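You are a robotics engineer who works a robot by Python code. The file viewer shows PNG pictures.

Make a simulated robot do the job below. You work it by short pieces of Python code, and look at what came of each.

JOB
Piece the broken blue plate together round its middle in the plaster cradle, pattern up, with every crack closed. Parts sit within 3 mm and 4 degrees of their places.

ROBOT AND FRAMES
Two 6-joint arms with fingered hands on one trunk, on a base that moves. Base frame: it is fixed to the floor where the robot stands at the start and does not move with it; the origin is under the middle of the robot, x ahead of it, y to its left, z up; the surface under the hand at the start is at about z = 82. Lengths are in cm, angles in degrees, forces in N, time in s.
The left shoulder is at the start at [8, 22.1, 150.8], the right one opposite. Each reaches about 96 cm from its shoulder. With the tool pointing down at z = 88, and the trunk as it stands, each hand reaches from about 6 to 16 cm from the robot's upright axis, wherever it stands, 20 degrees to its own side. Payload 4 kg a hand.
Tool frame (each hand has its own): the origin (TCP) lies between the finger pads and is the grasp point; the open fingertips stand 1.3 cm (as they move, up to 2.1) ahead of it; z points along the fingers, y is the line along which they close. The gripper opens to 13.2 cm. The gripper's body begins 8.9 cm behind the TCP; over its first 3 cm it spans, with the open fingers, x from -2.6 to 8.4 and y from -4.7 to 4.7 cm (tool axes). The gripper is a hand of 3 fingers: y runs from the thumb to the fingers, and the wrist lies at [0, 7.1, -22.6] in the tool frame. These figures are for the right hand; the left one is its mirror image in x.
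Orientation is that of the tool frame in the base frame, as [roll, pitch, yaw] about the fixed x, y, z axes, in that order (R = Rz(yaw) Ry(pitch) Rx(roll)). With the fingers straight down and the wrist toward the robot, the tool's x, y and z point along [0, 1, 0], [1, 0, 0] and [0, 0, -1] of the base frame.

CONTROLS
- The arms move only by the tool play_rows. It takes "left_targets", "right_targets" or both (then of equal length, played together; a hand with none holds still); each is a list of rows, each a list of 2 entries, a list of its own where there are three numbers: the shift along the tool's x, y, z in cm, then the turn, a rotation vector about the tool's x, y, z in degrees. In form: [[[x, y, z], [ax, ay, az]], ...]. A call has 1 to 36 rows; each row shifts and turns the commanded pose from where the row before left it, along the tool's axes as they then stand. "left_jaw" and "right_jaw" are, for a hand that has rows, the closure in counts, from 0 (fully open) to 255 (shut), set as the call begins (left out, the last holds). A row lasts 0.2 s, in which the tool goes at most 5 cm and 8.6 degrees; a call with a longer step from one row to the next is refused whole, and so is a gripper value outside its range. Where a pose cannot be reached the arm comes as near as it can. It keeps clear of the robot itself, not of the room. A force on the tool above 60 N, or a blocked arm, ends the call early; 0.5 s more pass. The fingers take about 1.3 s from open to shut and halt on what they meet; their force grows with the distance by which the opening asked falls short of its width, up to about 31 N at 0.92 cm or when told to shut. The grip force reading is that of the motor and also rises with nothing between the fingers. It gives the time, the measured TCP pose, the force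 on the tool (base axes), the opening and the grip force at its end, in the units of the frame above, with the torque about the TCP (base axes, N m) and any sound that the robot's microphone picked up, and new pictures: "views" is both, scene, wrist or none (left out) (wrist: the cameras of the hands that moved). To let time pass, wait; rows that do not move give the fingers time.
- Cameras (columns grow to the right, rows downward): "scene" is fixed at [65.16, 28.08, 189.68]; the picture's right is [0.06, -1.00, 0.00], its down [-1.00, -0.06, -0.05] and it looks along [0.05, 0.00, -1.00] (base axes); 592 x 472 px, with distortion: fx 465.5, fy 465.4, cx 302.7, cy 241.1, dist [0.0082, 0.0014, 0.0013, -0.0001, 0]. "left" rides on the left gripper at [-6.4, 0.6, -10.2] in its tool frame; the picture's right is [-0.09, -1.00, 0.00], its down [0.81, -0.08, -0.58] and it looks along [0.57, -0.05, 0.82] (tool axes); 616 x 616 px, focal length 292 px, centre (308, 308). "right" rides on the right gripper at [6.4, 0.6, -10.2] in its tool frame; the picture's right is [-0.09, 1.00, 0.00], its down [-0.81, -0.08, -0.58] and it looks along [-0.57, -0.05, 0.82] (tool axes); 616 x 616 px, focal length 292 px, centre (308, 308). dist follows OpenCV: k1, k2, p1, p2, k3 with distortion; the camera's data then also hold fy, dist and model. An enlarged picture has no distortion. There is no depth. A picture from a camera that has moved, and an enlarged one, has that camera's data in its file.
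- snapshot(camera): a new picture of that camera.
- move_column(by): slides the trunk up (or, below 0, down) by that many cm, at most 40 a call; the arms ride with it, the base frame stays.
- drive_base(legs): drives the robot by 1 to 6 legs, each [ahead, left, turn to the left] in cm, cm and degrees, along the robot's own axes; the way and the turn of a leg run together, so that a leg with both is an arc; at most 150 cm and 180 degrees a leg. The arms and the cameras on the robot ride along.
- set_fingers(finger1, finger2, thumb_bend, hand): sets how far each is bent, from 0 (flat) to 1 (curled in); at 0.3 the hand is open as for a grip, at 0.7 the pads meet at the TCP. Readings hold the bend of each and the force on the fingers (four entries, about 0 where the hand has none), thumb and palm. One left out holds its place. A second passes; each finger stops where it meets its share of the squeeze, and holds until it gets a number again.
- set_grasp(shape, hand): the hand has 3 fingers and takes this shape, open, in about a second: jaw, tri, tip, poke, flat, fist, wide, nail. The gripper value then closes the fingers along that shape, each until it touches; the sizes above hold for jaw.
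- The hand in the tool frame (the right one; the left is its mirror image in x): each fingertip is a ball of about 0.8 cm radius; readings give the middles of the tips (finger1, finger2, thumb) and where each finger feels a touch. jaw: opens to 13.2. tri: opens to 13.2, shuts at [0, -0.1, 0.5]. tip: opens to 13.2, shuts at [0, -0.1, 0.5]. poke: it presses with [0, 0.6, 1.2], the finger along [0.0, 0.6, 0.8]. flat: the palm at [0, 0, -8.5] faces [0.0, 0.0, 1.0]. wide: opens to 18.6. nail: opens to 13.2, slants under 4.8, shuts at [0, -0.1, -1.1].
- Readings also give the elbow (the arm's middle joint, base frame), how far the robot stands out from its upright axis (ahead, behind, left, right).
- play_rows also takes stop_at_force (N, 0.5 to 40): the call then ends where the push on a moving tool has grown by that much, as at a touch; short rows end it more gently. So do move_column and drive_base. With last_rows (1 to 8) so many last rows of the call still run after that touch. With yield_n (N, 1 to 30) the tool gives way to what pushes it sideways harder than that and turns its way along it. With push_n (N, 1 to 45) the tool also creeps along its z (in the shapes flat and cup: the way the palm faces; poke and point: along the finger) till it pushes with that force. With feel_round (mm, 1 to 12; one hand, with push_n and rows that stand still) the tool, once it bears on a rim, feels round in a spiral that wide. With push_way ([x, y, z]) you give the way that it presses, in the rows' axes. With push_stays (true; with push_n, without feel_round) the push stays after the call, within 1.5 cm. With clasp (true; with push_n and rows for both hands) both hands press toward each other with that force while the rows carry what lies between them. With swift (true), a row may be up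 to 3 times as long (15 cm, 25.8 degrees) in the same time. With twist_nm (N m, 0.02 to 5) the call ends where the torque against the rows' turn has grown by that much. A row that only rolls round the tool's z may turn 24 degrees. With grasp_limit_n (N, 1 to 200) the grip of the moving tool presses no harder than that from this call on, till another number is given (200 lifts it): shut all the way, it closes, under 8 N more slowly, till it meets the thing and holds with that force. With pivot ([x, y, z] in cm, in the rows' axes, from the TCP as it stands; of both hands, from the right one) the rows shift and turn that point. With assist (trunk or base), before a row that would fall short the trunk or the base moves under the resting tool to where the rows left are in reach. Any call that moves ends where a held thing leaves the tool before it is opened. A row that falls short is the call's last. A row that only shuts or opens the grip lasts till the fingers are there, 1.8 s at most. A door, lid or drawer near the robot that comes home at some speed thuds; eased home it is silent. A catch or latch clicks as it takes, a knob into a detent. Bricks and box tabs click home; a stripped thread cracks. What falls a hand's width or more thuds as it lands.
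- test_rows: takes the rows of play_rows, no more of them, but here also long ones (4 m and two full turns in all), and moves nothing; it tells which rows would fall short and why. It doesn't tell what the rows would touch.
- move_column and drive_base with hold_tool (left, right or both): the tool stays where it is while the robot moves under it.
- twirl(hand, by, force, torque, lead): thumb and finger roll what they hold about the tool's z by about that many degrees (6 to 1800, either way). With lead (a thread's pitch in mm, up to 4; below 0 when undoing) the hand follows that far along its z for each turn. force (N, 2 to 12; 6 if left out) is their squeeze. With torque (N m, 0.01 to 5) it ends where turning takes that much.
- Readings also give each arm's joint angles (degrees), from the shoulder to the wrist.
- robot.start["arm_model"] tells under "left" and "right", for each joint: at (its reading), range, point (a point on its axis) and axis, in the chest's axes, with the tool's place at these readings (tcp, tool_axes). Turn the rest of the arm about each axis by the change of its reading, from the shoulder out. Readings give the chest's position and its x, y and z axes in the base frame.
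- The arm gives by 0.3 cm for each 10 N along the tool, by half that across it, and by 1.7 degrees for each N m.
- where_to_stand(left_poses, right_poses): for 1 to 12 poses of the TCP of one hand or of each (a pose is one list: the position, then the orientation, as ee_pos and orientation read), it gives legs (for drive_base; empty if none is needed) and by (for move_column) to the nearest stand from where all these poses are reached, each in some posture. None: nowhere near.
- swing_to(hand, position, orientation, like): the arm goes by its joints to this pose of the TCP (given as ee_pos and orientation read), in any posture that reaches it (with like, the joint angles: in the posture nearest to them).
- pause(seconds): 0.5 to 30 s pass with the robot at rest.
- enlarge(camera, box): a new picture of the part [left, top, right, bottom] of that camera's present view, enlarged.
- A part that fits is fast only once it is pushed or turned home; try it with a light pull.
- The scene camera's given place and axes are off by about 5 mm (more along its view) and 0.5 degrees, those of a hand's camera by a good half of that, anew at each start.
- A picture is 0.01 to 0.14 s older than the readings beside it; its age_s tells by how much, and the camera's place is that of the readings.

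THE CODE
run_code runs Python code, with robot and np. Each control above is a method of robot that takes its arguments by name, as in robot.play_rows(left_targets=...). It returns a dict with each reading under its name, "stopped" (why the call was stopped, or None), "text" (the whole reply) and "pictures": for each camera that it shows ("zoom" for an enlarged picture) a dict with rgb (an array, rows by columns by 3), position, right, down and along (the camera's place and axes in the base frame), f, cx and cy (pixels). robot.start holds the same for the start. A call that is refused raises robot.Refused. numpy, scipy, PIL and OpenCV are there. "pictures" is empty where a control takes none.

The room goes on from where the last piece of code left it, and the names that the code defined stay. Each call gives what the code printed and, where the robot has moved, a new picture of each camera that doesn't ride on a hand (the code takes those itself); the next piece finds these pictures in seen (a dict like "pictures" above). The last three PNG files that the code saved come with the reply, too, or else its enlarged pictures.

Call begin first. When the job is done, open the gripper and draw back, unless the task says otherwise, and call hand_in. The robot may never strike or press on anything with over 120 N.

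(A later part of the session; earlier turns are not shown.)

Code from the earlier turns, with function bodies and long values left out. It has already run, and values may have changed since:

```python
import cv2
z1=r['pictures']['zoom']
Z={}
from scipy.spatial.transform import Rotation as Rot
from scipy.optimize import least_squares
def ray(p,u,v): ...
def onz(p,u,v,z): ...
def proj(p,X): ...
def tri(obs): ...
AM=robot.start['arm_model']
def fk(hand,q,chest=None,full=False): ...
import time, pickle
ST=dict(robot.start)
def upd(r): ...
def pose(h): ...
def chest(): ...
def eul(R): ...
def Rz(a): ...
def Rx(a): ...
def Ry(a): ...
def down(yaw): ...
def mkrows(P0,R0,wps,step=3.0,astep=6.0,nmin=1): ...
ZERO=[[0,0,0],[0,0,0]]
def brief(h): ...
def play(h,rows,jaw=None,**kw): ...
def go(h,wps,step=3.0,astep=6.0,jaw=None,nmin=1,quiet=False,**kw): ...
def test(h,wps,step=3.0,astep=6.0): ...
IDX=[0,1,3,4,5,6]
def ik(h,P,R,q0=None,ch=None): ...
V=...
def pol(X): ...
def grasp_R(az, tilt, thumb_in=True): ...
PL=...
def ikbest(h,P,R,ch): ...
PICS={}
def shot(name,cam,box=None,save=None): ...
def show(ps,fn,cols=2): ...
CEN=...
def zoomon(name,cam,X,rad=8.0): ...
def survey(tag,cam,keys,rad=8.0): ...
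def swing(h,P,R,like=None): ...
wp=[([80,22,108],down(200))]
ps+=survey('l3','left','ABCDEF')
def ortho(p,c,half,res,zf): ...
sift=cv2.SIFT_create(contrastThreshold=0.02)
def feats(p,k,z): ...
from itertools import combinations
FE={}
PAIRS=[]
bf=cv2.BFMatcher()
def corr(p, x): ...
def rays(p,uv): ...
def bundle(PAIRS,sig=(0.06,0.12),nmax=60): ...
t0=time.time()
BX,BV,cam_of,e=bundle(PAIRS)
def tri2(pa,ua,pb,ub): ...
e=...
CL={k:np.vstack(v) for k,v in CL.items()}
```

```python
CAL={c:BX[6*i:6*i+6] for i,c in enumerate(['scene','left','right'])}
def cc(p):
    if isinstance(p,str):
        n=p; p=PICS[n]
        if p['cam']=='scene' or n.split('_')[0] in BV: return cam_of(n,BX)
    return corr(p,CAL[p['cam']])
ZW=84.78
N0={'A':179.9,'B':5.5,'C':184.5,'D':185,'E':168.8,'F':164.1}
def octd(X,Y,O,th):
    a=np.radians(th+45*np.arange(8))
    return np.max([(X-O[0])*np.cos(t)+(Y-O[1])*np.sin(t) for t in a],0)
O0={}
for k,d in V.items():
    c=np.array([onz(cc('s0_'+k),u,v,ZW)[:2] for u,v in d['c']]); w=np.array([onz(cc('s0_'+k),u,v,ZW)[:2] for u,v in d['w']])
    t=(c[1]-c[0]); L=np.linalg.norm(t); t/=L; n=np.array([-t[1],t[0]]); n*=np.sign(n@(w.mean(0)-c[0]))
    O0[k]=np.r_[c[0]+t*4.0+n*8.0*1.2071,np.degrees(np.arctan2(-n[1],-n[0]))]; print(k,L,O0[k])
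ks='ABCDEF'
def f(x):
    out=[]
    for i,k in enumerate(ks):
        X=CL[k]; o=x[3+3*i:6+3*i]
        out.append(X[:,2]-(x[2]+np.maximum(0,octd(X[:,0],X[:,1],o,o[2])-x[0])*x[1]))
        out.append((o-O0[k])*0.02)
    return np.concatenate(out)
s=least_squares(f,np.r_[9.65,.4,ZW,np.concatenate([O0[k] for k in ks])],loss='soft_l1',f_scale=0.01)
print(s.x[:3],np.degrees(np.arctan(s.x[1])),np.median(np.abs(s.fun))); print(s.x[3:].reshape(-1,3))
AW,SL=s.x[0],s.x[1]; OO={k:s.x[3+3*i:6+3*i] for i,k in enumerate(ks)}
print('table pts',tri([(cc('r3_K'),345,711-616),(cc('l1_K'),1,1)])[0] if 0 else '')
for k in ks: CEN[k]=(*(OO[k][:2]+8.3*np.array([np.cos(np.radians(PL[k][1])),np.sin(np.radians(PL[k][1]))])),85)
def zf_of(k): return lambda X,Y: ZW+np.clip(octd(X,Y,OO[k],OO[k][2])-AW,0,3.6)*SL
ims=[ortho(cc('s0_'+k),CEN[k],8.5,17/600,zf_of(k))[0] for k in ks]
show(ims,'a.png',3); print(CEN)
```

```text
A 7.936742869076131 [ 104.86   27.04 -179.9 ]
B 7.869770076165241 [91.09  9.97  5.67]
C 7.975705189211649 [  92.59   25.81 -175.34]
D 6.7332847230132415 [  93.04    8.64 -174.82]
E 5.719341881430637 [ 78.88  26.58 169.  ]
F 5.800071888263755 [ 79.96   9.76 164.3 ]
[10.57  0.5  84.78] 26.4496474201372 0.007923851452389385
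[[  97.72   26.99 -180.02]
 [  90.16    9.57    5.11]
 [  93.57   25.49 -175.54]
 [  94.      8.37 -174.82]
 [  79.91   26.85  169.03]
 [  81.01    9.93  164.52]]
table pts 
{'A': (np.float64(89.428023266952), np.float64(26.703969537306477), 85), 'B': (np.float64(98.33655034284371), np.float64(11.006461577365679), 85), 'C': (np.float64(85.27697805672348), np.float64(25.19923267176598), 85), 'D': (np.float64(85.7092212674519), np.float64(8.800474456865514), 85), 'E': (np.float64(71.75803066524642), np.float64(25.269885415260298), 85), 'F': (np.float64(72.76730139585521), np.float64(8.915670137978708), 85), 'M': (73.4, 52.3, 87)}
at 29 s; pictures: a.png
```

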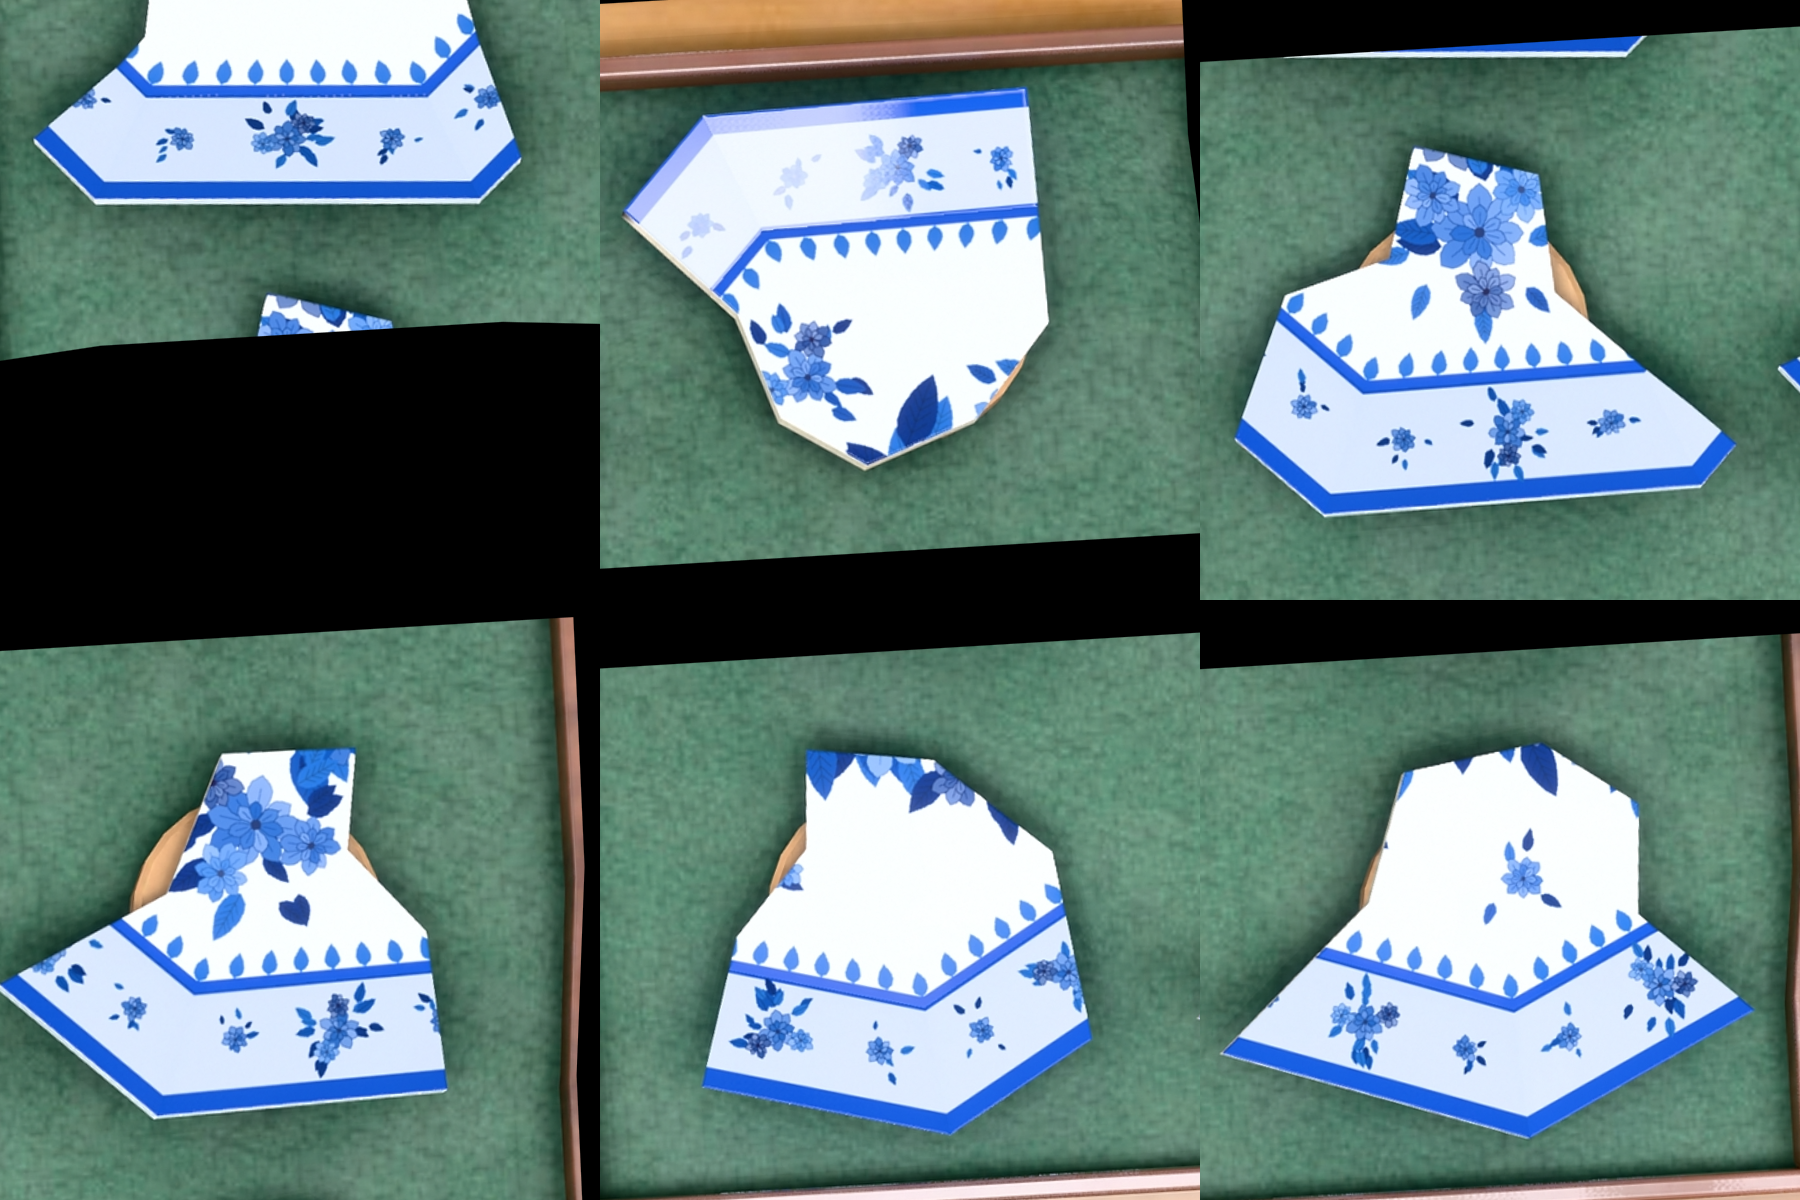

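```python
AW=9.6
def f(x):
    out=[]
    for i,k in enumerate(ks):
        X=CL[k]; o=x[2+3*i:5+3*i]
        out.append(X[:,2]-(x[1]+np.maximum(0,octd(X[:,0],X[:,1],o,o[2])-AW)*x[0]))
        out.append((o-O0[k])*0.1)
    return np.concatenate(out)
s=least_squares(f,np.r_[.5,ZW,np.concatenate([O0[k] for k in ks])],loss='soft_l1',f_scale=0.01,x_scale=0.01)
SL=s.x[0]; OO={k:s.x[2+3*i:5+3*i] for i,k in enumerate(ks)}; print(s.x[:2],np.median(np.abs(s.fun)),OO)
def onsurf(p,u,v,k):
    z=ZW
    for _ in range(12):
        X=onz(p,u,v,z); z=ZW+max(0,octd(X[0],X[1],OO[k],OO[k][2])-AW)*SL
    return X
TA={'A':0,'F':45,'C':135,'B':180,'E':225,'D':315}
def R2(a): a=np.radians(a); return np.array([[np.cos(a),-np.sin(a)],[np.sin(a),np.cos(a)]])
WV={}
for k,d in V.items():
    w=np.array([onsurf(cc('s0_'+k),u,v,k) for u,v in d['w']]); r_=np.array([onsurf(cc('s0_'+k),u,v,k) for u,v in d['r']])
    WV[k]=(w,r_)
    Rm=R2(TA[k]-OO[k][2])
    print(k,'w',((w[:,:2]-OO[k][:2])@Rm.T).round(2).tolist()); print('   r',((r_[:,:2]-OO[k][:2])@Rm.T).round(2).tolist(),octd(r_[:,0],r_[:,1],OO[k],OO[k][2]),r_[:,2])
ZM=87.30
Mv=np.array([onz(cc('s0_M'),u,v,ZM)[:2] for u,v in [(233,137),(335,150),(408,240),(334,320),(235,346),(191,246)]])
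Mc=onz(cc('l1_M'),357,320,ZM)[:2]; print(Mc,onz(cc('r4_M'),909-616,1006-616,ZM)); print((Mv-Mc).round(2).tolist())
Mv2=np.array([onz(cc('l1_M'),u,v,ZM)[:2] for u,v in [(604,307),(481,474),(263,519),(166,320),(190,104),(431,116)]]); print((Mv2-Mc).round(2).tolist())
# cradle corners
kl=[(1179-616,202),(1199-616,421),(1087-616,566),(923-616,600),(762-616,526),(668-616,349),(732-616,131),(971-616,51)]
kr=[(131,823-616),(365,766-616),(548,863-616),(555,1025-616),(428,1138-616),(254,1167-616),(99,1111-616),(35,977-616)]
for a in kl:
    best=min([tri([(cc('l1_K'),*a),(cc('r3_K'),*b)]) for b in kr],key=lambda t:t[1][0]+abs(t[0][2]-88)*.2)
    print(best[0],round(best[1][0],3),pol((best[0][:2]-Mc)[None]))
print('screw',tri([(cc('l1_K'),858-616,59),(cc(dict(z1,cam='scene')),160,364)]),tri([(cc('r3_K'),448,740-616),(cc('r4_K'),1671-1232,763-616)]))
print('cradle foot',tri([(cc('r3_K'),345,711-616),(cc(dict(z1,cam='scene')),471,318)]))
```

```text
[ 0.5  84.78] 0.007889594296372593 {'A': array([  96.75,   27.04, -179.86]), 'B': array([91.1 , 10.03,  5.27]), 'C': array([  92.58,   25.81, -175.53]), 'D': array([  93.  ,    8.68, -174.82]), 'E': array([ 78.88,  26.64, 169.02]), 'F': array([ 79.97,   9.8 , 164.5 ])}
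A w [[-0.13, -4.05], [-3.35, -3.72], [-4.97, -1.22], [-4.69, 2.02], [-1.97, 4.83]]
   r [[2.74, -7.16], [4.5, -5.47], [4.51, 5.42], [3.36, 6.56]] [7.16 7.05 7.02 7.02] [84.78 84.78 84.78 84.78]
B w [[-9.69, 3.85], [-6.3, 3.82], [-3.72, 1.53], [-2.71, -1.67], [-4.29, -4.05], [-7.29, -4.96]]
   r [[-12.96, 3.77], [-13.01, -5.35], [-10.41, -7.86]] [12.96 13.01 12.91] [86.45 86.48 86.43]
C w [[-0.46, 8.95], [-2.08, 6.28], [-0.6, 3.46], [-3.72, 1.71], [-6.22, 3.97]]
   r [[-2.02, 12.95], [-5.39, 13.0], [-12.95, 5.38], [-12.92, 3.99]] [12.95 13.   12.96 12.92] [86.45 86.47 86.45 86.43]
D w [[1.58, -7.94], [0.25, -3.92], [3.04, -1.39], [4.62, -3.56], [7.8, -3.99]]
   r [[-0.44, -12.99], [5.34, -12.99], [11.21, -7.14]] [12.99 12.99 12.98] [86.47 86.47 86.46]
E w [[-7.23, -4.95], [-4.23, -4.02], [-2.66, -1.7], [0.18, -3.93], [1.49, -7.92]]
   r [[-10.42, -7.91], [-5.34, -12.96], [-0.54, -12.97]] [12.96 12.96 12.97] [86.45 86.45 86.46]
F w [[6.06, 4.99], [3.42, 2.21], [-0.49, 3.44], [-1.99, 6.23], [-0.51, 8.92]]
   r [[11.73, 6.58], [5.35, 12.96], [-1.92, 12.92]] [12.95 12.96 12.92] [86.45 86.45 86.43]
[73.91 52.95] [73.91 52.92 87.3 ]
[[3.29, 2.17], [3.06, -1.26], [0.2, -3.91], [-2.62, -1.64], [-3.68, 1.58], [-0.44, 3.3]]
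[[3.29, 2.18], [3.0, -1.26], [0.2, -3.84], [-2.63, -1.55], [-3.68, 1.64], [-0.47, 3.32]]
[78.5  64.16 87.5 ] 0.051 [[12.12 67.73]]
[85.04 57.59 87.54] 0.021 [[12.07 22.62]]
[85.03 48.28 87.58] 0.043 [[ 12.07 -22.76]]
[78.53 41.79 87.57] 0.006 [[ 12.08 -67.51]]
[69.3  41.78 87.52] 0.031 [[  12.08 -112.41]]
[62.72 48.23 87.36] 0.037 [[  12.14 -157.14]]
[62.68 57.53 87.49] 0.001 [[ 12.13 157.79]]
[69.22 64.11 87.54] 0.031 [[ 12.11 112.77]]
screw (array([65.09, 61.66, 82.73]), [0.008038920561439893, 0.008038920561427468]) (array([65.22, 44.12, 82.79]), [0.003704171504216147, 0.00370417150422463])
cradle foot (array([69.27, 41.79, 82.47]), [0.02585965065254037, 0.025859650652523068])
at 29 s; pictures: none, as the robot has not moved
```

```python
X=CL['A']; X=X[(octd(X[:,0],X[:,1],O0['A'],O0['A'][2])<13.0)&(np.abs(X[:,1]-27)<7)]
s=least_squares(lambda o:np.r_[X[:,2]-(ZW+np.maximum(0,octd(X[:,0],X[:,1],o,o[2])-AW)*SL),(o-O0['A'])*.1],O0['A'],loss='soft_l1',f_scale=.01,x_scale=.01)
OO['A']=s.x; print(s.x)
k='A'; d=V[k]
w=np.array([onsurf(cc('s0_'+k),u,v,k) for u,v in d['w']]); r_=np.array([onsurf(cc('s0_'+k),u,v,k) for u,v in d['r']]); WV[k]=(w,r_); Rm=R2(TA[k]-OO[k][2])
print(k,'w',((w[:,:2]-OO[k][:2])@Rm.T).round(2).tolist()); print('   r',((r_[:,:2]-OO[k][:2])@Rm.T).round(2).tolist(),octd(r_[:,0],r_[:,1],OO[k],OO[k][2]),r_[:,2])
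def zat(p,u,v,xy):
    o,d=ray(p,u,v); t=((np.array(xy)-o[:2])@d[:2])/(d[:2]@d[:2]); return o+t*d
print('M bottom',zat(cc('r3_M'),1465-1232,162,Mc+[0.2,-3.87]),zat(cc('r3_M'),1465-1232,183,Mc+[0.2,-3.87]),zat(cc('r3_M'),1665-1232,231,Mc+[-2.62,-1.6]),zat(cc('r3_M'),1668-1232,249,Mc+[-2.62,-1.6]))
for k in ks: CEN[k]=(*(OO[k][:2]+8.3*np.array([np.cos(np.radians(PL[k][1])),np.sin(np.radians(PL[k][1]))])),85)
# plate model (plate frame = base axes about Mc)
AR=12.97; cr=AR*np.tan(np.pi/8)
def crease_pt(a,b):
    a=np.array(a);b=np.array(b)
    t=np.linspace(0,1,2001); P=a+np.outer(t,b-a); return P[np.argmin(np.abs(octd(P[:,0],P[:,1],(0,0),0)-AW))].tolist()
CR={'AF':[(3.33,2.19),(6.07,4.99),(11.73,6.6)],'FC':[(-0.5,3.39),(-2.03,6.25),(-0.49,8.93),(-1.97,12.97)],'CB':[(-3.7,1.62),(-6.26,3.9),(-12.97,3.88)],
'BE':[(-2.66,-1.64),(-4.26,-4.03),(-7.26,-4.95),(-10.43,-7.9)],'ED':[(0.21,-3.9),(1.54,-7.93),(-0.49,-12.97)],'DA':[(3.05,-1.3),(4.65,-3.6),(7.85,-3.98),(11.2,-7.14)]}
for n in CR: CR[n]=CR[n][:-1]+[tuple(crease_pt(CR[n][-2],CR[n][-1]))]+CR[n][-1:]
CORN={'A':[(AR,-cr),(AR,cr)],'F':[(cr,AR)],'C':[(-cr,AR),(-AR,cr)],'B':[(-AR,-cr)],'E':[(-cr,-AR)],'D':[(cr,-AR)]}
SIDES={'A':('DA','AF'),'F':('AF','FC'),'C':('FC','CB'),'B':('CB','BE'),'E':('BE','ED'),'D':('ED','DA')}
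POLY={}
for k,(a,b) in SIDES.items():
    P=np.array(CR[a]+CORN[k]+CR[b][::-1]); POLY[k]=np.c_[P,np.maximum(0,octd(P[:,0],P[:,1],(0,0),0)-AW)*SL]
POLY['M']=np.array([[*CR[n][0],0] for n in CR])
def T_tray(k): return (np.array([*OO[k][:2],ZW]),Rz(OO[k][2]-TA[k]))
def draw(p,items,im=None,th=1):
    im=p['rgb'].copy() if im is None else im
    for k,(t,R),col in items:
        uv=proj(p,POLY[k]@R.T+t)-.5
        cv2.polylines(im,[np.round(uv*16).astype(np.int32)],True,col,th,cv2.LINE_AA,4)
    return im
show([draw(cc('l3_'+k),[(k,T_tray(k),(255,0,0))]) for k in ks],'a.png',3)
COM={};CONE={}
for k in ks:
    P=POLY[k][:,:2]; x,y=P.T; cx=x*np.roll(y,-1)-np.roll(x,-1)*y; A_=cx.sum()/2
    COM[k]=np.array([((x+np.roll(x,-1))*cx).sum(),((y+np.roll(y,-1))*cx).sum()])/6/A_
    a,b=SIDES[k]; az=np.degrees(np.arctan2(*COM[k][::-1]))
    da=[(np.degrees(np.arctan2(*d[::-1]))-az+180)%360-180 for d in np.diff(np.array(CR[a]),axis=0)]; db=[(np.degrees(np.arctan2(*d[::-1]))-az+180)%360-180 for d in np.diff(np.array(CR[b]),axis=0)]
    CONE[k]=(az+max(da),az+min(db))
    e=np.array(CR[b][0])-np.array(CR[a][0]); mid=(np.array(CR[b][0])+np.array(CR[a][0]))/2
    print(k,'area',round(A_,1),'com',COM[k],pol(COM[k][None]),'cone',np.round(CONE[k],1),'inner mid',mid,'len',np.linalg.norm(e).round(2),'normal',np.degrees(np.arctan2(-e[0],e[1])).round(1),'mid->com',np.degrees(np.arctan2(*(COM[k]-mid)[::-1])).round(1))
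```

```text
[ 104.85   27.07 -179.98]
A w [[7.98, -4.03], [4.76, -3.7], [3.14, -1.2], [3.41, 2.03], [6.13, 4.85]]
   r [[11.33, -7.04], [13.07, -5.37], [13.05, 5.34], [11.91, 6.46]] [12.99 13.07 13.05 13.  ] [86.47 86.5  86.5  86.47]
M bottom [74.08 49.08 86.8 ] [74.13 49.08 87.32] [71.3  51.35 86.72] [71.32 51.35 87.16]
A area 95.9 com [8.77 0.21] [[8.78 1.39]] cone [-6.8 15.9] inner mid [3.19 0.44] len 3.5 normal -4.6 mid->com -2.4
B area 88.4 com [-8.6  -1.12] [[   8.68 -172.6 ]] cone [-179.8 -163. ] inner mid [-3.18 -0.01] len 3.42 normal -162.3 mid->com -168.5
C area 84.5 com [-5.66  7.28] [[  9.22 127.84]] cone [118.1 138.3] inner mid [-2.1  2.5] len 3.66 normal 118.9 mid->com 126.7
D area 79.2 com [ 4.67 -7.77] [[  9.07 -58.96]] cone [-71.7 -55.2] inner mid [ 1.63 -2.6 ] len 3.85 normal -47.5 mid->com -59.5
E area 83.1 com [-3.66 -8.  ] [[   8.8  -114.61]] cone [-123.8 -111.9] inner mid [-1.23 -2.77] len 3.65 normal -128.2 mid->com -115.0
F area 92.2 com [3.59 8.03] [[ 8.79 65.9 ]] cone [45.6 60.1] inner mid [1.42 2.79] len 4.01 normal 72.6 mid->com 67.4
at 29 s; pictures: a.png
```

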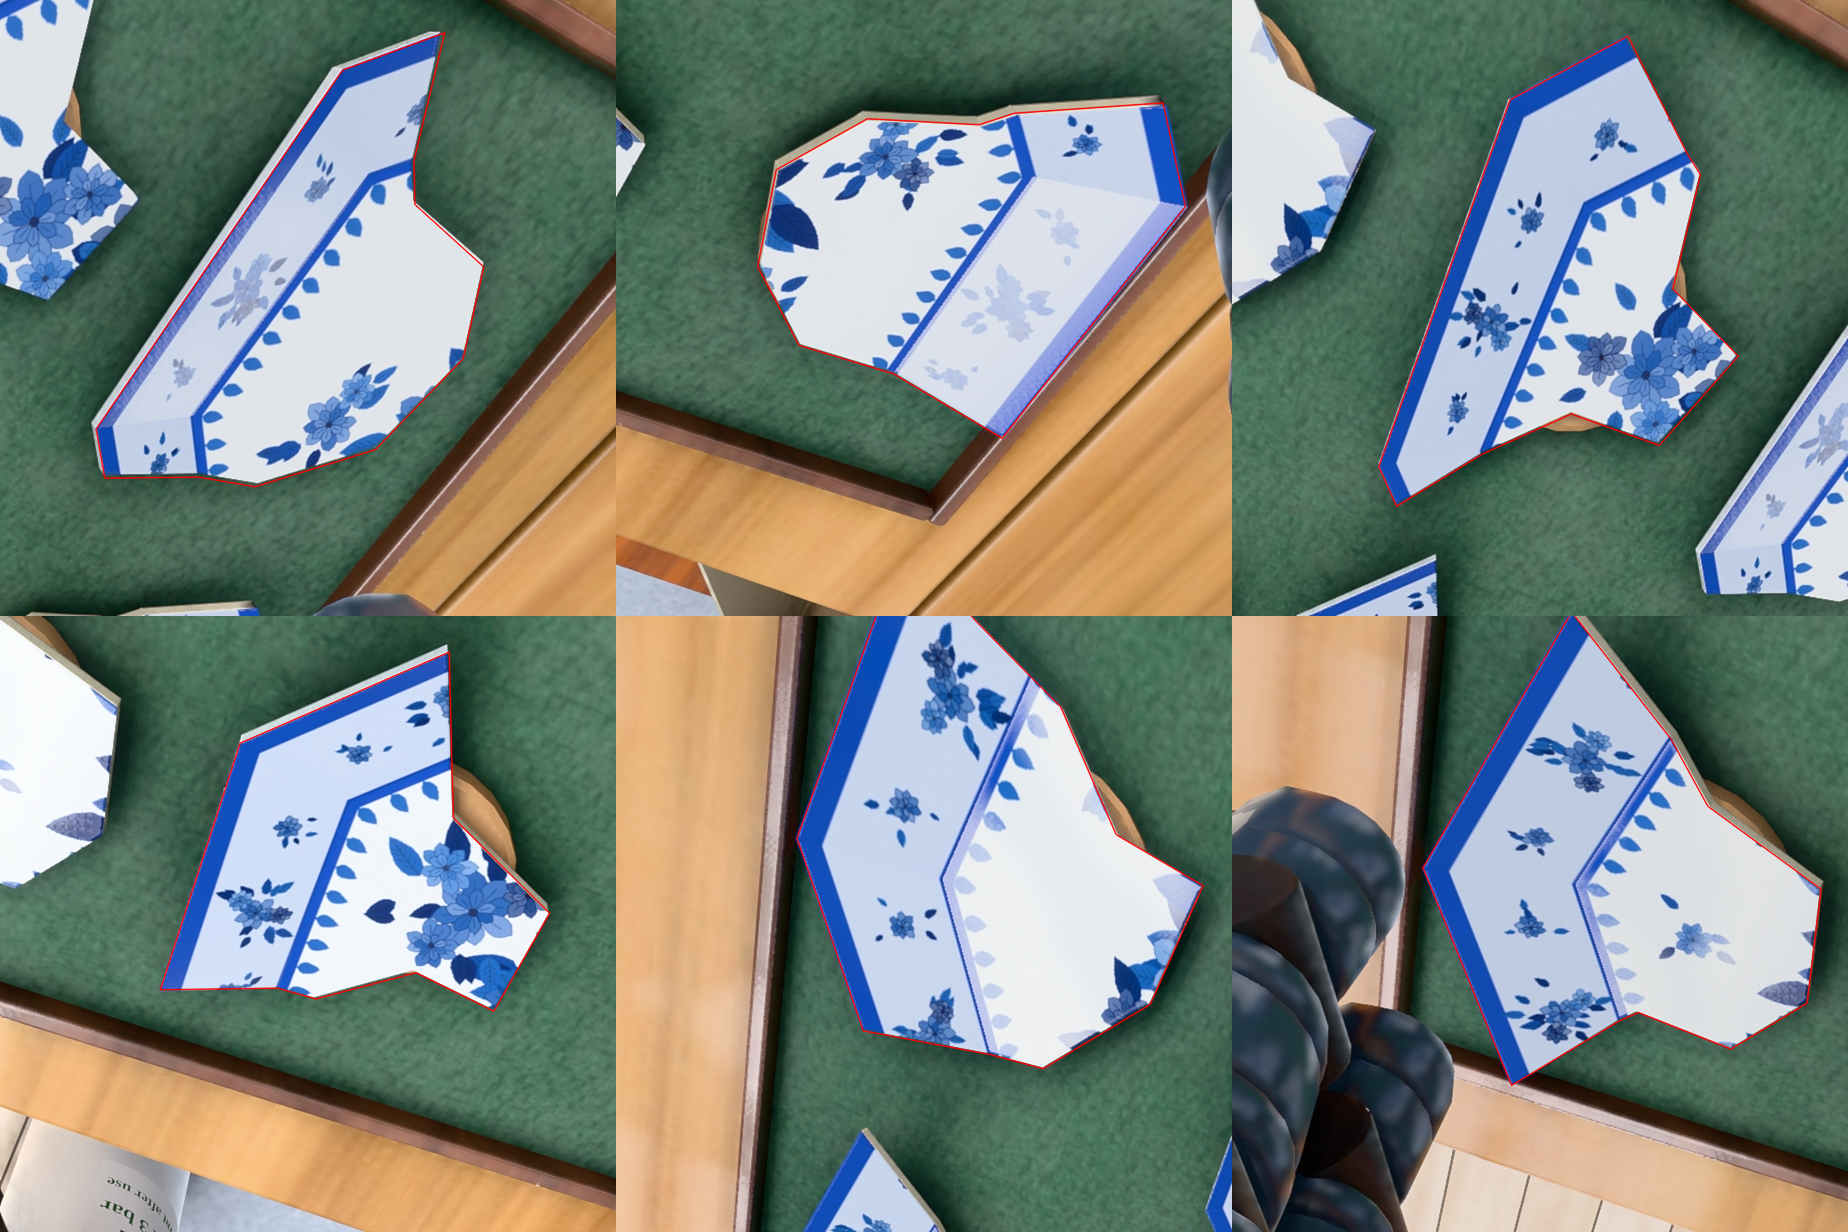

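```python
for j in (40,60,80,100):
    r=play('left',[ZERO]*3,jaw=j); print(j,ST['left_grip_width'],ST['left_bend'],ST['left_fingertips'],ST['left_grip_force'])
r=play('left',[ZERO]*3,jaw=65); print(ST['left_grip_width'],ST['left_bend'],ST['left_fingertips'])
a=zoomon('tmp','right',pose('left')[0]+[0,0,4],11); b=shot('tmp2','left')
show([a,b],'a.png')
```

```text
40 11.11 [0.37, 0.37, 0.36] [[-1.17, 6.28, 0.47], [1.16, 6.3, 0.45], [0.03, -6.54, 0.35]] 0.0
60 10.26 [0.4, 0.4, 0.39] [[-1.21, 5.81, 0.48], [1.25, 5.82, 0.56], [0.01, -5.82, 0.51]] 0.1
80 8.95 [0.43, 0.43, 0.43] [[-1.22, 5.3, 0.56], [1.18, 5.34, 0.51], [-0.02, -5.41, 0.42]] 0.1
100 7.93 [0.46, 0.46, 0.46] [[-1.17, 4.78, 0.56], [1.21, 4.79, 0.52], [0.07, -4.91, 0.41]] 0.1
9.8 [0.41, 0.41, 0.4] [[-1.22, 5.55, 0.48], [1.21, 5.61, 0.45], [-0.04, -5.86, 0.45]]
at 36 s; pictures: scene, a.png
```

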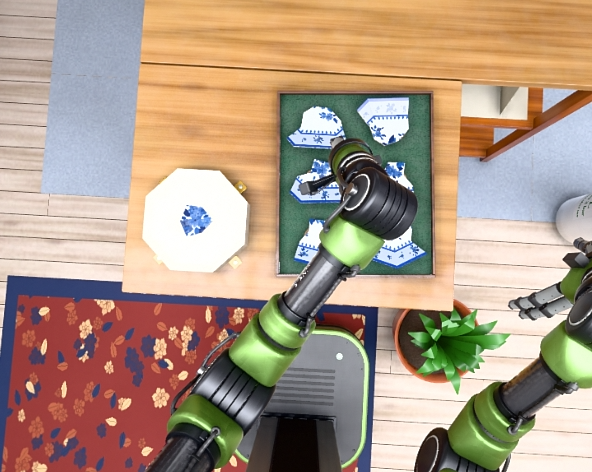

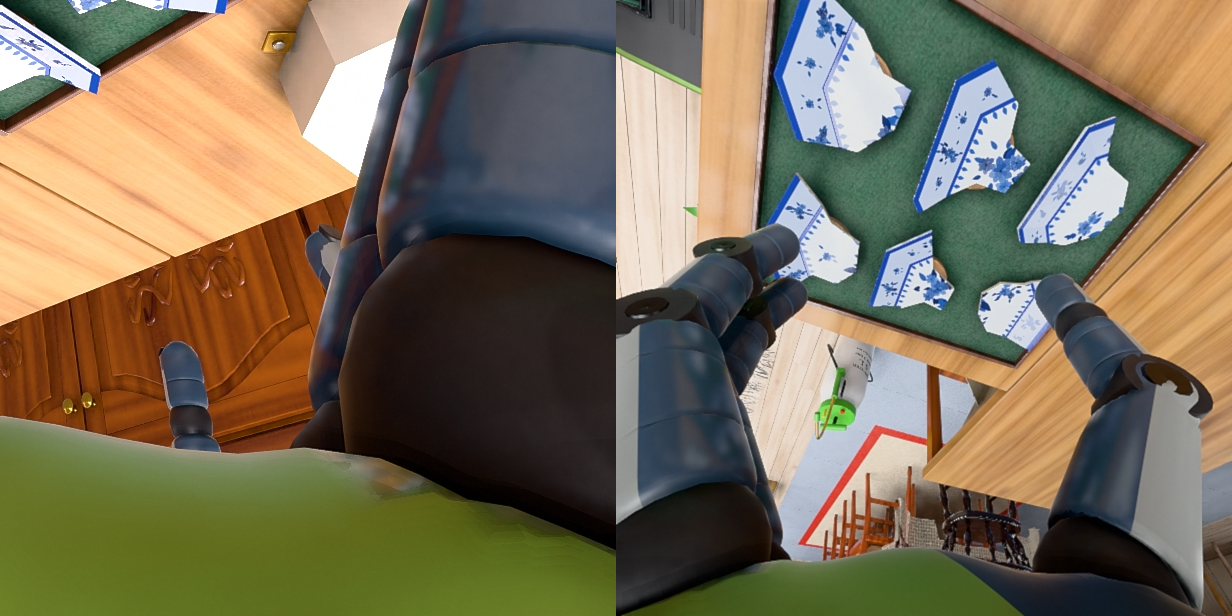

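```python
def to_tool(p):
    P,R=p['tool']; q=dict(p); q['position']=R.T@(p['position']-P)
    for n in('right','down','along'): q[n]=R.T@p[n]
    return q
pt=to_tool(cc(PICS['tmp2']))
def onx(p,u,v,x): o,d=ray(p,u,v); return o+d*(x-o[0])/d[0]
print(pt['position'],'finger tip',onx(pt,782-616,243,-1.2),'dip',onx(pt,720-616,246,-2.1),'pip',onx(pt,647-616,305,-2.2),'thumb tip',onx(pt,1057-616,293,0),'dip',onx(pt,1078-616,322,0),'pip',onx(pt,1163-616,375,-1.1))
pr=cc(PICS['tmp']); pr['tool']=pose('left'); pr=to_tool(pr)
print('thumb from side',onx(pr,178,358,0),onx(pr,190,418,0),onx(pr,196,445,0))
GAZ={'A':(0,0.3),'B':(180,0.4),'C':(135,-0.7),'D':(-45,-1.3),'E':(-112.5,0),'F':(67.5,0)}
GR={}
def mkgrasp(k,az,lat,zt=-0.25,zf=-0.25):
    n=np.array([np.cos(np.radians(az)),np.sin(np.radians(az))]); t=np.array([-n[1],n[0]])
    a,b=SIDES[k]; p0=np.array(CR[a][0]);e=np.array(CR[b][0])-p0; ne=np.array([e[1],-e[0]])/np.linalg.norm(e)
    s_t=(p0@ne-0.8-lat*(t@ne))/(n@ne)
    sf=[]
    for l_ in (lat-1.2,lat+1.2):
        ss=np.linspace(10,17,7001); P=np.outer(ss,n)+l_*t; sf.append(ss[np.argmin(np.abs(octd(P[:,0],P[:,1],(0,0),0)-AR-0.8))])
    Pt=np.r_[s_t*n+lat*t,zt]; Pf=np.r_[np.mean(sf)*n+lat*t,(AR-AW)*SL+zf]
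    y=(Pf-Pt); L=np.linalg.norm(y); y/=L; x=np.r_[t,0]; z=np.cross(x,y)
    return dict(P=(Pt+Pf)/2-0.48*z,R=np.c_[x,y,z],w=L-1.6,Pt=Pt,Pf=Pf,az=az)
for k in ks: GR[k]=mkgrasp(k,*GAZ[k]); print(k,GR[k]['P'],GR[k]['w'].round(2),GR[k]['R'][:,1],GR[k]['R'][:,2])
def comp(T,G): return T[0]+T[1]@G['P'],T[1]@G['R']
def T_place(k,d=0.7,tilt=5.0,clear=0.1,dirz=None):
    az=np.mean(CONE[k]) if dirz is None else dirz; u=np.array([np.cos(np.radians(az)),np.sin(np.radians(az)),0])
    G=GR[k]; R=Rot.from_rotvec(G['R'][:,0]*np.radians(tilt)).as_matrix()
    Pt=np.r_[Mc,ZM]+G['Pt']*[1,1,0]+d*u+[0,0,0.8+clear]
    return Pt-R@G['Pt'],R
def margin(q,h):
    rg=np.array(AM[h]['range'])[IDX]; return np.minimum(q[IDX]-rg[:,0],rg[:,1]-q[IDX])
for k in ks:
    print(k,'pick',comp(T_tray(k),GR[k])[0],'place',comp(T_place(k),GR[k])[0],comp(T_place(k),GR[k])[1][:,1])
print(ST['chest position'],ST['trunk travel left (down, up)'])
```

```text
[ -6.14   0.5  -10.15] finger tip [-1.2   5.57  0.54] dip [-2.1   6.21 -2.  ] pip [-2.2   5.87 -5.2 ] thumb tip [ 0.   -5.85  0.6 ] dip [ 0.   -5.88 -1.44] pip [-1.1  -6.08 -5.03]
thumb from side [ 0.   -5.58  0.57] [-0.   -5.64 -1.62] [ 0.   -5.63 -2.56]
A [8.   0.3  1.06] 9.92 [0.99 0.   0.15] [ 0.15  0.   -0.99]
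B [-7.92 -0.4   1.06] 10.08 [-0.99  0.    0.14] [-0.14  0.   -0.99]
C [-5.14  6.13  1.06] 9.99 [-0.7   0.7   0.14] [-0.1   0.1  -0.99]
D [ 4.67 -6.5   1.06] 10.13 [ 0.7  -0.7   0.14] [ 0.1  -0.1  -0.99]
E [-3.16 -7.62  1.06] 10.7 [-0.38 -0.92  0.14] [-0.05 -0.13 -0.99]
F [3.17 7.65 1.06] 10.63 [0.38 0.92 0.14] [ 0.05  0.13 -0.99]
A pick [96.85 26.76 85.84] place [82.7  53.3  89.02] [1.   0.   0.06]
B pick [98.95 11.16 85.84] place [65.2  52.44 89.01] [-1.    0.    0.06]
C pick [84.58 25.89 85.84] place [68.27 59.69 89.01] [-0.71  0.71  0.06]
D pick [85.01  9.26 85.84] place [78.95 45.75 89.01] [ 0.71 -0.71  0.06]
E pick [70.8  25.   85.84] place [70.39 44.63 88.98] [-0.38 -0.92  0.05]
F pick [71.74  8.79 85.84] place [77.53 61.25 88.99] [0.38 0.92 0.05]
[20.1, 27.95, 151.2] [-76.1, 7.9]
at 36 s; pictures: none, as the robot has not moved
```

```python
def aik(h,P,R,ch,elbow=1):
    m=AM[h]; c,C=ch; pt=np.array(m['point']); ax=np.array(m['axis'],float); at=np.array(m['at'])
    ax=np.array([a/np.linalg.norm(a) if np.linalg.norm(a)>0 else a for a in ax])
    T0=np.array(m['tool_axes']).T; wl=T0.T@(pt[5]-np.array(m['tcp']))
    Wc=C.T@(P+R@wl-c); Rt=C.T@R
    S=pt[1]; rot=lambda i,a:Rot.from_rotvec(ax[i]*a).as_matrix()
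    def ang(a,u,v):
        u=u-a*(a@u); v=v-a*(a@v); return np.arctan2(a@np.cross(u,v),u@v)
    u=pt[3]-S; v=pt[5]-pt[3]; L1,L2=np.linalg.norm(u),np.linalg.norm(v); D=np.linalg.norm(Wc-S)
    cs=(D*D-L1*L1-L2*L2)/(2*L1*L2)
    if cs>1: return None,L1+L2-D
    d4=elbow*np.arccos(cs)-ang(ax[3],u,v)
    w=u+rot(3,d4)@v
    d1=ang(ax[0],w,Wc-S); d2=ang(ax[1],w,rot(0,-d1)@(Wc-S))
    Rr=(rot(0,d1)@rot(1,d2)@rot(3,d4)).T@Rt@T0.T
    t=Rr@ax[6]; a0=ang(ax[5],ax[4],ax[6]); 
    tot=np.arccos(np.clip(ax[4]@t,-1,1))*np.sign(a0); d6=tot-a0
    d5=ang(ax[4],rot(5,d6)@ax[6],t)
    R7=(rot(4,d5)@rot(5,d6)).T@Rr; d7=Rot.from_matrix(R7).as_rotvec()@ax[6]
    q=at+np.degrees([d1,d2,0,d4,d5,d6,d7]); q=(q+180)%360-180
    return q,L1+L2-D
print(aik('left',*pose('left'),chest()),ST['left_joint angles']); print(aik('right',*pose('right'),chest()),ST['right_joint angles'])
def scan(h,P,R,bx,by):
    out=[]
    for cz in np.arange(119,159.1,2):
        q,sl=aik(h,P,R,(np.array([bx+.4,by,cz]),np.eye(3)))
        if q is not None and margin(q,h).min()>2: out.append((int(cz),q))
    return out
for bx,by in [(20,28),(25,28),(20,40)]:
  print('==',bx,by)
  for k in ks:
    for h in('left','right'):
        a=scan(h,*comp(T_tray(k),GR[k]),bx,by); b=scan(h,*comp(T_place(k),GR[k]),bx,by)
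        f=lambda a:(a[0][0],a[-1][0],a[len(a)//2][1][IDX].round().astype(int).tolist()) if a else None
        print(k,h,f(a),'->',f(b))
```

```text
(array([ -34.98,   31.57,    0.  ,   80.26,  -32.16,  -87.04, -130.74]), np.float64(12.358250179242198)) [-34.1, 29.6, 0.0, 83.9, -31.3, -87.7, -131.9]
(array([  24.77,    6.52,    0.  ,  124.91,   -9.14,  -92.85, -168.24]), np.float64(32.11677547168686)) [22.8, 5.3, 0.0, 127.4, -10.9, -93.8, -167.2]
== 20 28
A left (119, 127, [-21, 64, 30, -12, -65, -157]) -> (151, 151, [2, 47, 21, -2, -105, -2])
A right (119, 131, [-16, 57, 41, -9, -68, -162]) -> None
B left None -> None
B right None -> (119, 157, [-55, 28, 76, -29, -82, -126])
C left (119, 149, [-26, 35, 66, -17, -74, -149]) -> (127, 159, [19, 1, 107, 32, -90, 121])
C right (119, 153, [-19, 29, 72, -7, -71, -165]) -> (123, 137, [-57, 54, 43, -36, -102, -84])
D left (119, 131, [-39, 58, 38, -23, -74, -135]) -> (151, 157, [-10, 35, 36, -21, -102, -34])
D right None -> (127, 143, [-32, 48, 47, 37, -102, 82])
E left (119, 159, [-35, 15, 90, -23, -83, -135]) -> (133, 159, [-17, 6, 94, -38, -95, -100])
E right (129, 159, [-24, 7, 91, -6, -66, -167]) -> (119, 159, [-38, 22, 85, 18, -74, 151])
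F left (119, 149, [-47, 35, 66, -26, -82, -127]) -> (149, 159, [17, 30, 46, 28, -100, 50])
F right None -> None
== 25 28
A left (119, 139, [-22, 49, 50, -13, -71, -157]) -> (155, 157, [2, 37, 29, -2, -103, -2])
A right (119, 143, [-18, 44, 56, -9, -70, -161]) -> None
B left None -> None
B right None -> (119, 159, [-60, 24, 83, -31, -86, -124])
C left (119, 155, [-28, 27, 76, -17, -76, -147]) -> (129, 159, [22, -6, 111, 33, -89, 117])
C right (119, 159, [-21, 21, 81, -8, -72, -163]) -> (129, 143, [-61, 47, 46, -35, -102, -79])
D left (119, 141, [-41, 47, 50, -24, -76, -132]) -> (155, 159, [-11, 24, 51, -21, -106, -34])
D right None -> (129, 149, [-34, 39, 58, 38, -101, 85])
E left (121, 159, [-39, 9, 95, -25, -83, -132]) -> (135, 159, [-19, -1, 102, -38, -97, -99])
E right (121, 159, [-26, 0, 105, -8, -75, -165]) -> (119, 159, [-42, 16, 94, 16, -76, 156])
F left (119, 155, [-51, 29, 73, -27, -84, -124]) -> (151, 159, [18, 19, 63, 28, -106, 51])
F right None -> None
== 20 40
A left None -> (149, 149, [-9, 47, 26, 5, -109, 10])
A right None -> None
B left None -> (121, 159, [-19, -6, 117, -12, -77, -162])
B right None -> (119, 159, [-46, 13, 98, -25, -84, -137])
C left (119, 139, [-36, 49, 50, -21, -75, -139]) -> (123, 159, [0, -1, 112, 25, -84, 138])
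C right None -> (131, 155, [-51, 32, 63, -36, -97, -88])
D left None -> (151, 153, [-21, 48, 16, -14, -98, -21])
D right (119, 155, [11, 26, 76, 9, -72, 164]) -> (137, 151, [-22, 37, 51, 35, -101, 70])
E left (119, 155, [-45, 28, 73, -27, -84, -125]) -> (139, 159, [-31, 14, 80, -38, -99, -86])
E right None -> (119, 159, [-26, 12, 99, 24, -82, 142])
F left (119, 131, [-54, 58, 39, -28, -82, -119]) -> (145, 159, [4, 24, 59, 33, -100, 65])
F right (119, 159, [15, 6, 102, 12, -78, 158]) -> None
at 36 s; pictures: none, as the robot has not moved
```

```python
RES=0.02
def hgt(X,Y): return np.maximum(0,octd(X,Y,(0,0),0)-AW)*SL
def grid(k):
    lo=POLY[k][:,:2].min(0)-1.0; hi=POLY[k][:,:2].max(0)+1.0
    nx,ny=((hi-lo)/RES).astype(int)
    X=hi[0]-(np.arange(nx)[:,None]+.5)*RES+np.zeros(ny)[None]; Y=hi[1]-(np.arange(ny)[None]+.5)*RES+np.zeros(nx)[:,None]
    m=np.zeros((nx,ny),np.uint8); pp=np.c_[(hi[1]-POLY[k][:,1])/RES-.5,(hi[0]-POLY[k][:,0])/RES-.5]
    cv2.fillPoly(m,[np.round(pp).astype(np.int32)],1)
    return np.stack([X,Y,hgt(X,Y)],-1),m,hi
GRID={k:grid(k) for k in POLY}
def unwarp(p,k,T):
    P,m,hi=GRID[k]; uv=proj(p,P@T[1].T+T[0]).astype(np.float32)
    return cv2.remap(p['rgb'],uv[...,0]-.5,uv[...,1]-.5,cv2.INTER_LINEAR)
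def kfeat(p,k,T,ref=False):
    im=unwarp(p,k,T); P,m,hi=GRID[k]
    mm=cv2.erode(m,np.ones((17,17),np.uint8)) if ref else None
    kp,de=sift.detectAndCompute(im[...,0],mm)
    if not kp: return None
    xy=np.array([q.pt for q in kp]); X=hi[0]-(xy[:,1]+.5)*RES; Y=hi[1]-(xy[:,0]+.5)*RES
    return np.c_[X,Y,hgt(X,Y)],de,np.array([q.angle for q in kp]),np.array([q.size for q in kp])
TM=(np.r_[Mc,ZM],np.eye(3))
REF={k:[kfeat(cc(v+'_'+k),k,T_tray(k),True) for v in('l3','s0','r1','r2')] for k in ks}
REF['M']=[kfeat(cc(v+'_M'),'M',TM,True) for v in('l1','l2','r3','s0')]
def matches(p,k,T,rad=1.5):
    f=kfeat(p,k,T); A=[];B=[]
    if f is None or len(f[0])<3: return np.zeros((0,3)),np.zeros((0,2))
    for r in REF[k]:
        for m,n in bf.knnMatch(r[1],f[1],k=2):
            i,j=m.queryIdx,m.trainIdx
            if m.distance<0.75*n.distance and np.linalg.norm(r[0][i]-f[0][j])<rad and abs((r[2][i]-f[2][j]+180)%360-180)<25 and r[3][i]<25: A.append(r[0][i]);B.append(f[0][j])
    if not A: return np.zeros((0,3)),np.zeros((0,2))
    return np.array(A),proj(p,np.array(B)@T[1].T+T[0])
def locate(ps,k,T,mode='6',rad=1.0,verbose=True):
    if isinstance(ps,dict): ps=[ps]
    c=np.r_[COM[k],0] if k!='M' else np.zeros(3)
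    for it in range(2):
        MM=[(p,*matches(p,k,T,rad if it==0 else 0.3)) for p in ps]; MM=[m for m in MM if len(m[1])]
        if sum(len(m[1]) for m in MM)<8: print(k,'too few matches'); return None
        def mk(x):
            if mode=='3': x=np.r_[x[0],x[1],0,0,0,x[2]]
            R=Rot.from_rotvec(np.radians(x[3:])).as_matrix()@T[1]; return (T[0]+T[1]@c+x[:3]-R@c,R)
        def f(x):
            t,R=mk(x); return np.concatenate([((proj(p,A@R.T+t)-uv)*((T[0]+T[1]@c-p['position'])@p['along'])/p['f']).ravel() for p,A,uv in MM])
        x=np.zeros(6 if mode=='6' else 3)
        for fs in (0.2,0.05,0.015): x=least_squares(f,x,loss='cauchy',f_scale=fs).x
        e=np.linalg.norm(f(x).reshape(-1,2),axis=1); T=mk(x)
    if verbose: print(k,'inliers',(e<.04).sum(),'/',len(e),'med',np.median(e).round(3))
    return T
def rel(T,T0,k):
    c=np.r_[COM[k],0] if k!='M' else np.zeros(3)
    return (T[0]+T[1]@c)-(T0[0]+T0[1]@c),np.degrees(Rot.from_matrix(T[1]@T0[1].T).as_rotvec())
def jaw_for(w): return int(round((13.15-w)/13.15*255))
def zoomT(name,cam,k,T,pad=0.8):
    p=robot.snapshot(camera=cam)['pictures'][cam]; uv=proj(corr(p,CAL[cam]),POLY[k]@T[1].T+T[0]); H,Wd=p['rgb'].shape[:2]
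    pd=pad*p['f']/np.linalg.norm(T[0]+T[1]@POLY[k].mean(0)-p['position'])
    lo=np.maximum(uv.min(0)-pd,0); hi=np.minimum(uv.max(0)+pd,[Wd,H])
    return cc(shot(name,cam,[lo[0],lo[1],hi[0],hi[1]]))
k='E';h='left'
P,R=comp(T_tray(k),GR[k])
wp=[(P+[0,0,14],R),(P+[0,0,4],R)]
print(test(h,wp+[(P,R)])); go(h,wp,step=2,jaw=jaw_for(GR[k]['w']+1.2))
p=zoomT('t',h,k,T_tray(k)); T=locate(p,k,T_tray(k)); print(rel(T,T_tray(k),k)); T3=locate(p,k,T_tray(k),'3'); print(rel(T3,T_tray(k),k))
show([draw(p,[(k,T_tray(k),(255,0,0))]),shot('t2',h)],'a.png'); print(P,ST['left_fingertips'])
```

```text
every row is in reach
left fingertips at the last pose, as now bent (base frame): [[65.0, 25.1, 86.1], [65.5, 22.8, 86.1], [76.3, 26.2, 84.6]]
left t 38.8 pos [70.7, 25.14, 89.84] ori [172.1, 0.2, -78.7] F [0.1, 0.5, -0.1] w 11.98 gf 0.1 q [-33.7, 13.3, 0.0, 79.2, -23.6, -70.1, -131.5] stopped None
E inliers 1186 / 1192 med 0.005
(array([ 0.01,  0.07, -0.04]), array([-0.05,  0.03,  0.04]))
E inliers 1148 / 1158 med 0.01
(array([0.01, 0.08, 0.  ]), array([0.  , 0.  , 0.01]))
[70.8  25.   85.84] [[-1.3, 6.69, 0.57], [1.22, 6.74, 0.57], [-0.02, -6.93, 0.35]]
at 39 s; pictures: scene, a.png
```

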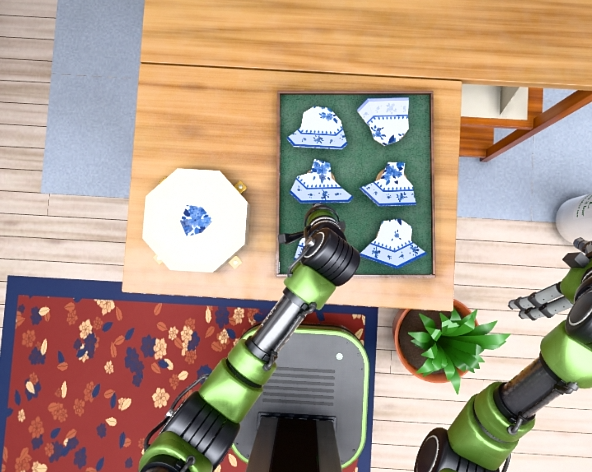

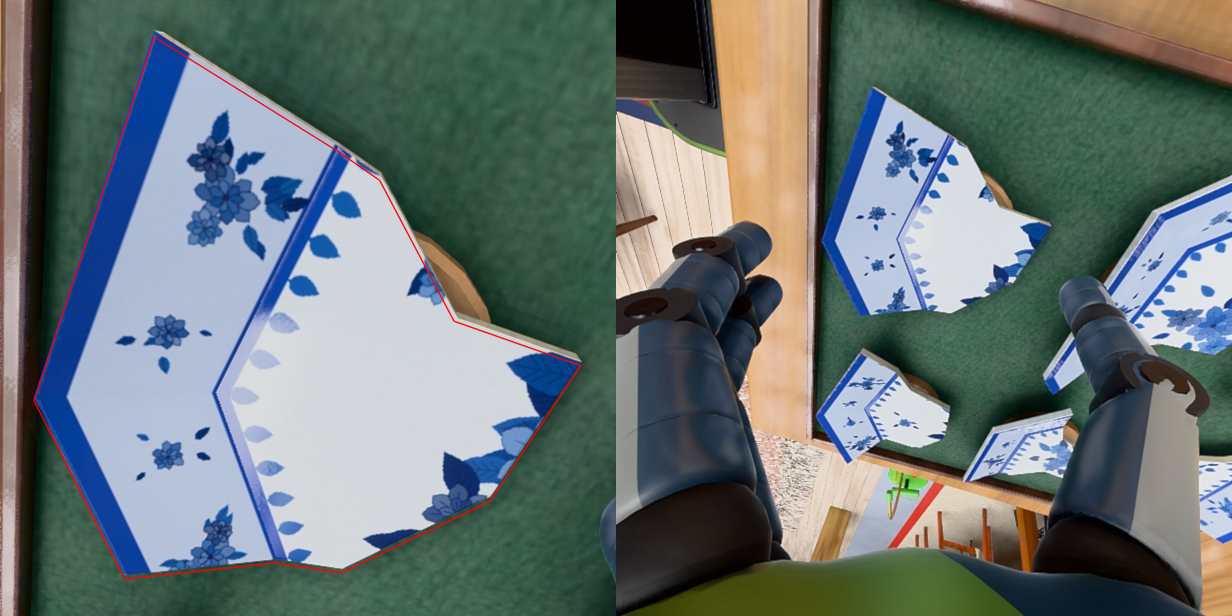

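```python
def inv(T): return (-T[1].T@T[0],T[1].T)
def mul(A,B): return (A[0]+A[1]@B[0],A[1]@B[1])
def tips_in(h,T):
    P,R=pose(h); X=np.array(ST[h+'_fingertips'])@R.T+P; return (X-T[0])@T[1]
def tip_report(h,k,T):
    X=tips_in(h,T); a,b=SIDES[k]; p0=np.array(CR[a][0]);e=np.array(CR[b][0])-p0; L=np.linalg.norm(e); e/=L; ne=np.array([e[1],-e[0]])
    print('thumb: gap %.2f along %.2f/%.2f z %.2f'%((p0-X[2,:2])@ne-.8,(X[2,:2]-p0)@e,L,X[2,2]),'| fingers gap',octd(X[:2,0],X[:2,1],(0,0),0)-AR-.8,'z rel rim top',X[:2,2]-(AR-AW)*SL,'| forces',ST[h+'_finger forces'])
P,R=comp(T3,GR[k])
go(h,[(P,R)],step=0.6,stop_at_force=4)
p=zoomT('t',h,k,T3); T=locate(p,k,T3); print(rel(T,T3,k)); tip_report(h,k,T)
show([draw(p,[(k,T,(255,0,0))]),shot('t2',h)],'a.png'); print(P,ST['left_fingertips'])
```

```text
left t 40.9 pos [70.96, 25.08, 85.91] ori [172.5, 0.0, -78.2] F [0.1, -0.1, 0.7] w 11.98 gf 0.1 q [-33.9, 14.3, 0.0, 71.0, -25.5, -63.7, -127.5] stopped None
E inliers 1099 / 1111 med 0.005
(array([-0.06,  0.06, -0.12]), array([0.04, 0.17, 0.06]))
thumb: gap 0.97 along 1.47/3.65 z 0.02 | fingers gap [0.33 0.43] z rel rim top [-0.14 -0.13] | forces [0.0, 0.0, 0.0, 0.1, 0.0, 0.1]
[70.81 25.08 85.84] [[-1.3, 6.69, 0.57], [1.22, 6.74, 0.57], [-0.02, -6.93, 0.35]]
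at 41 s; pictures: scene, a.png
```

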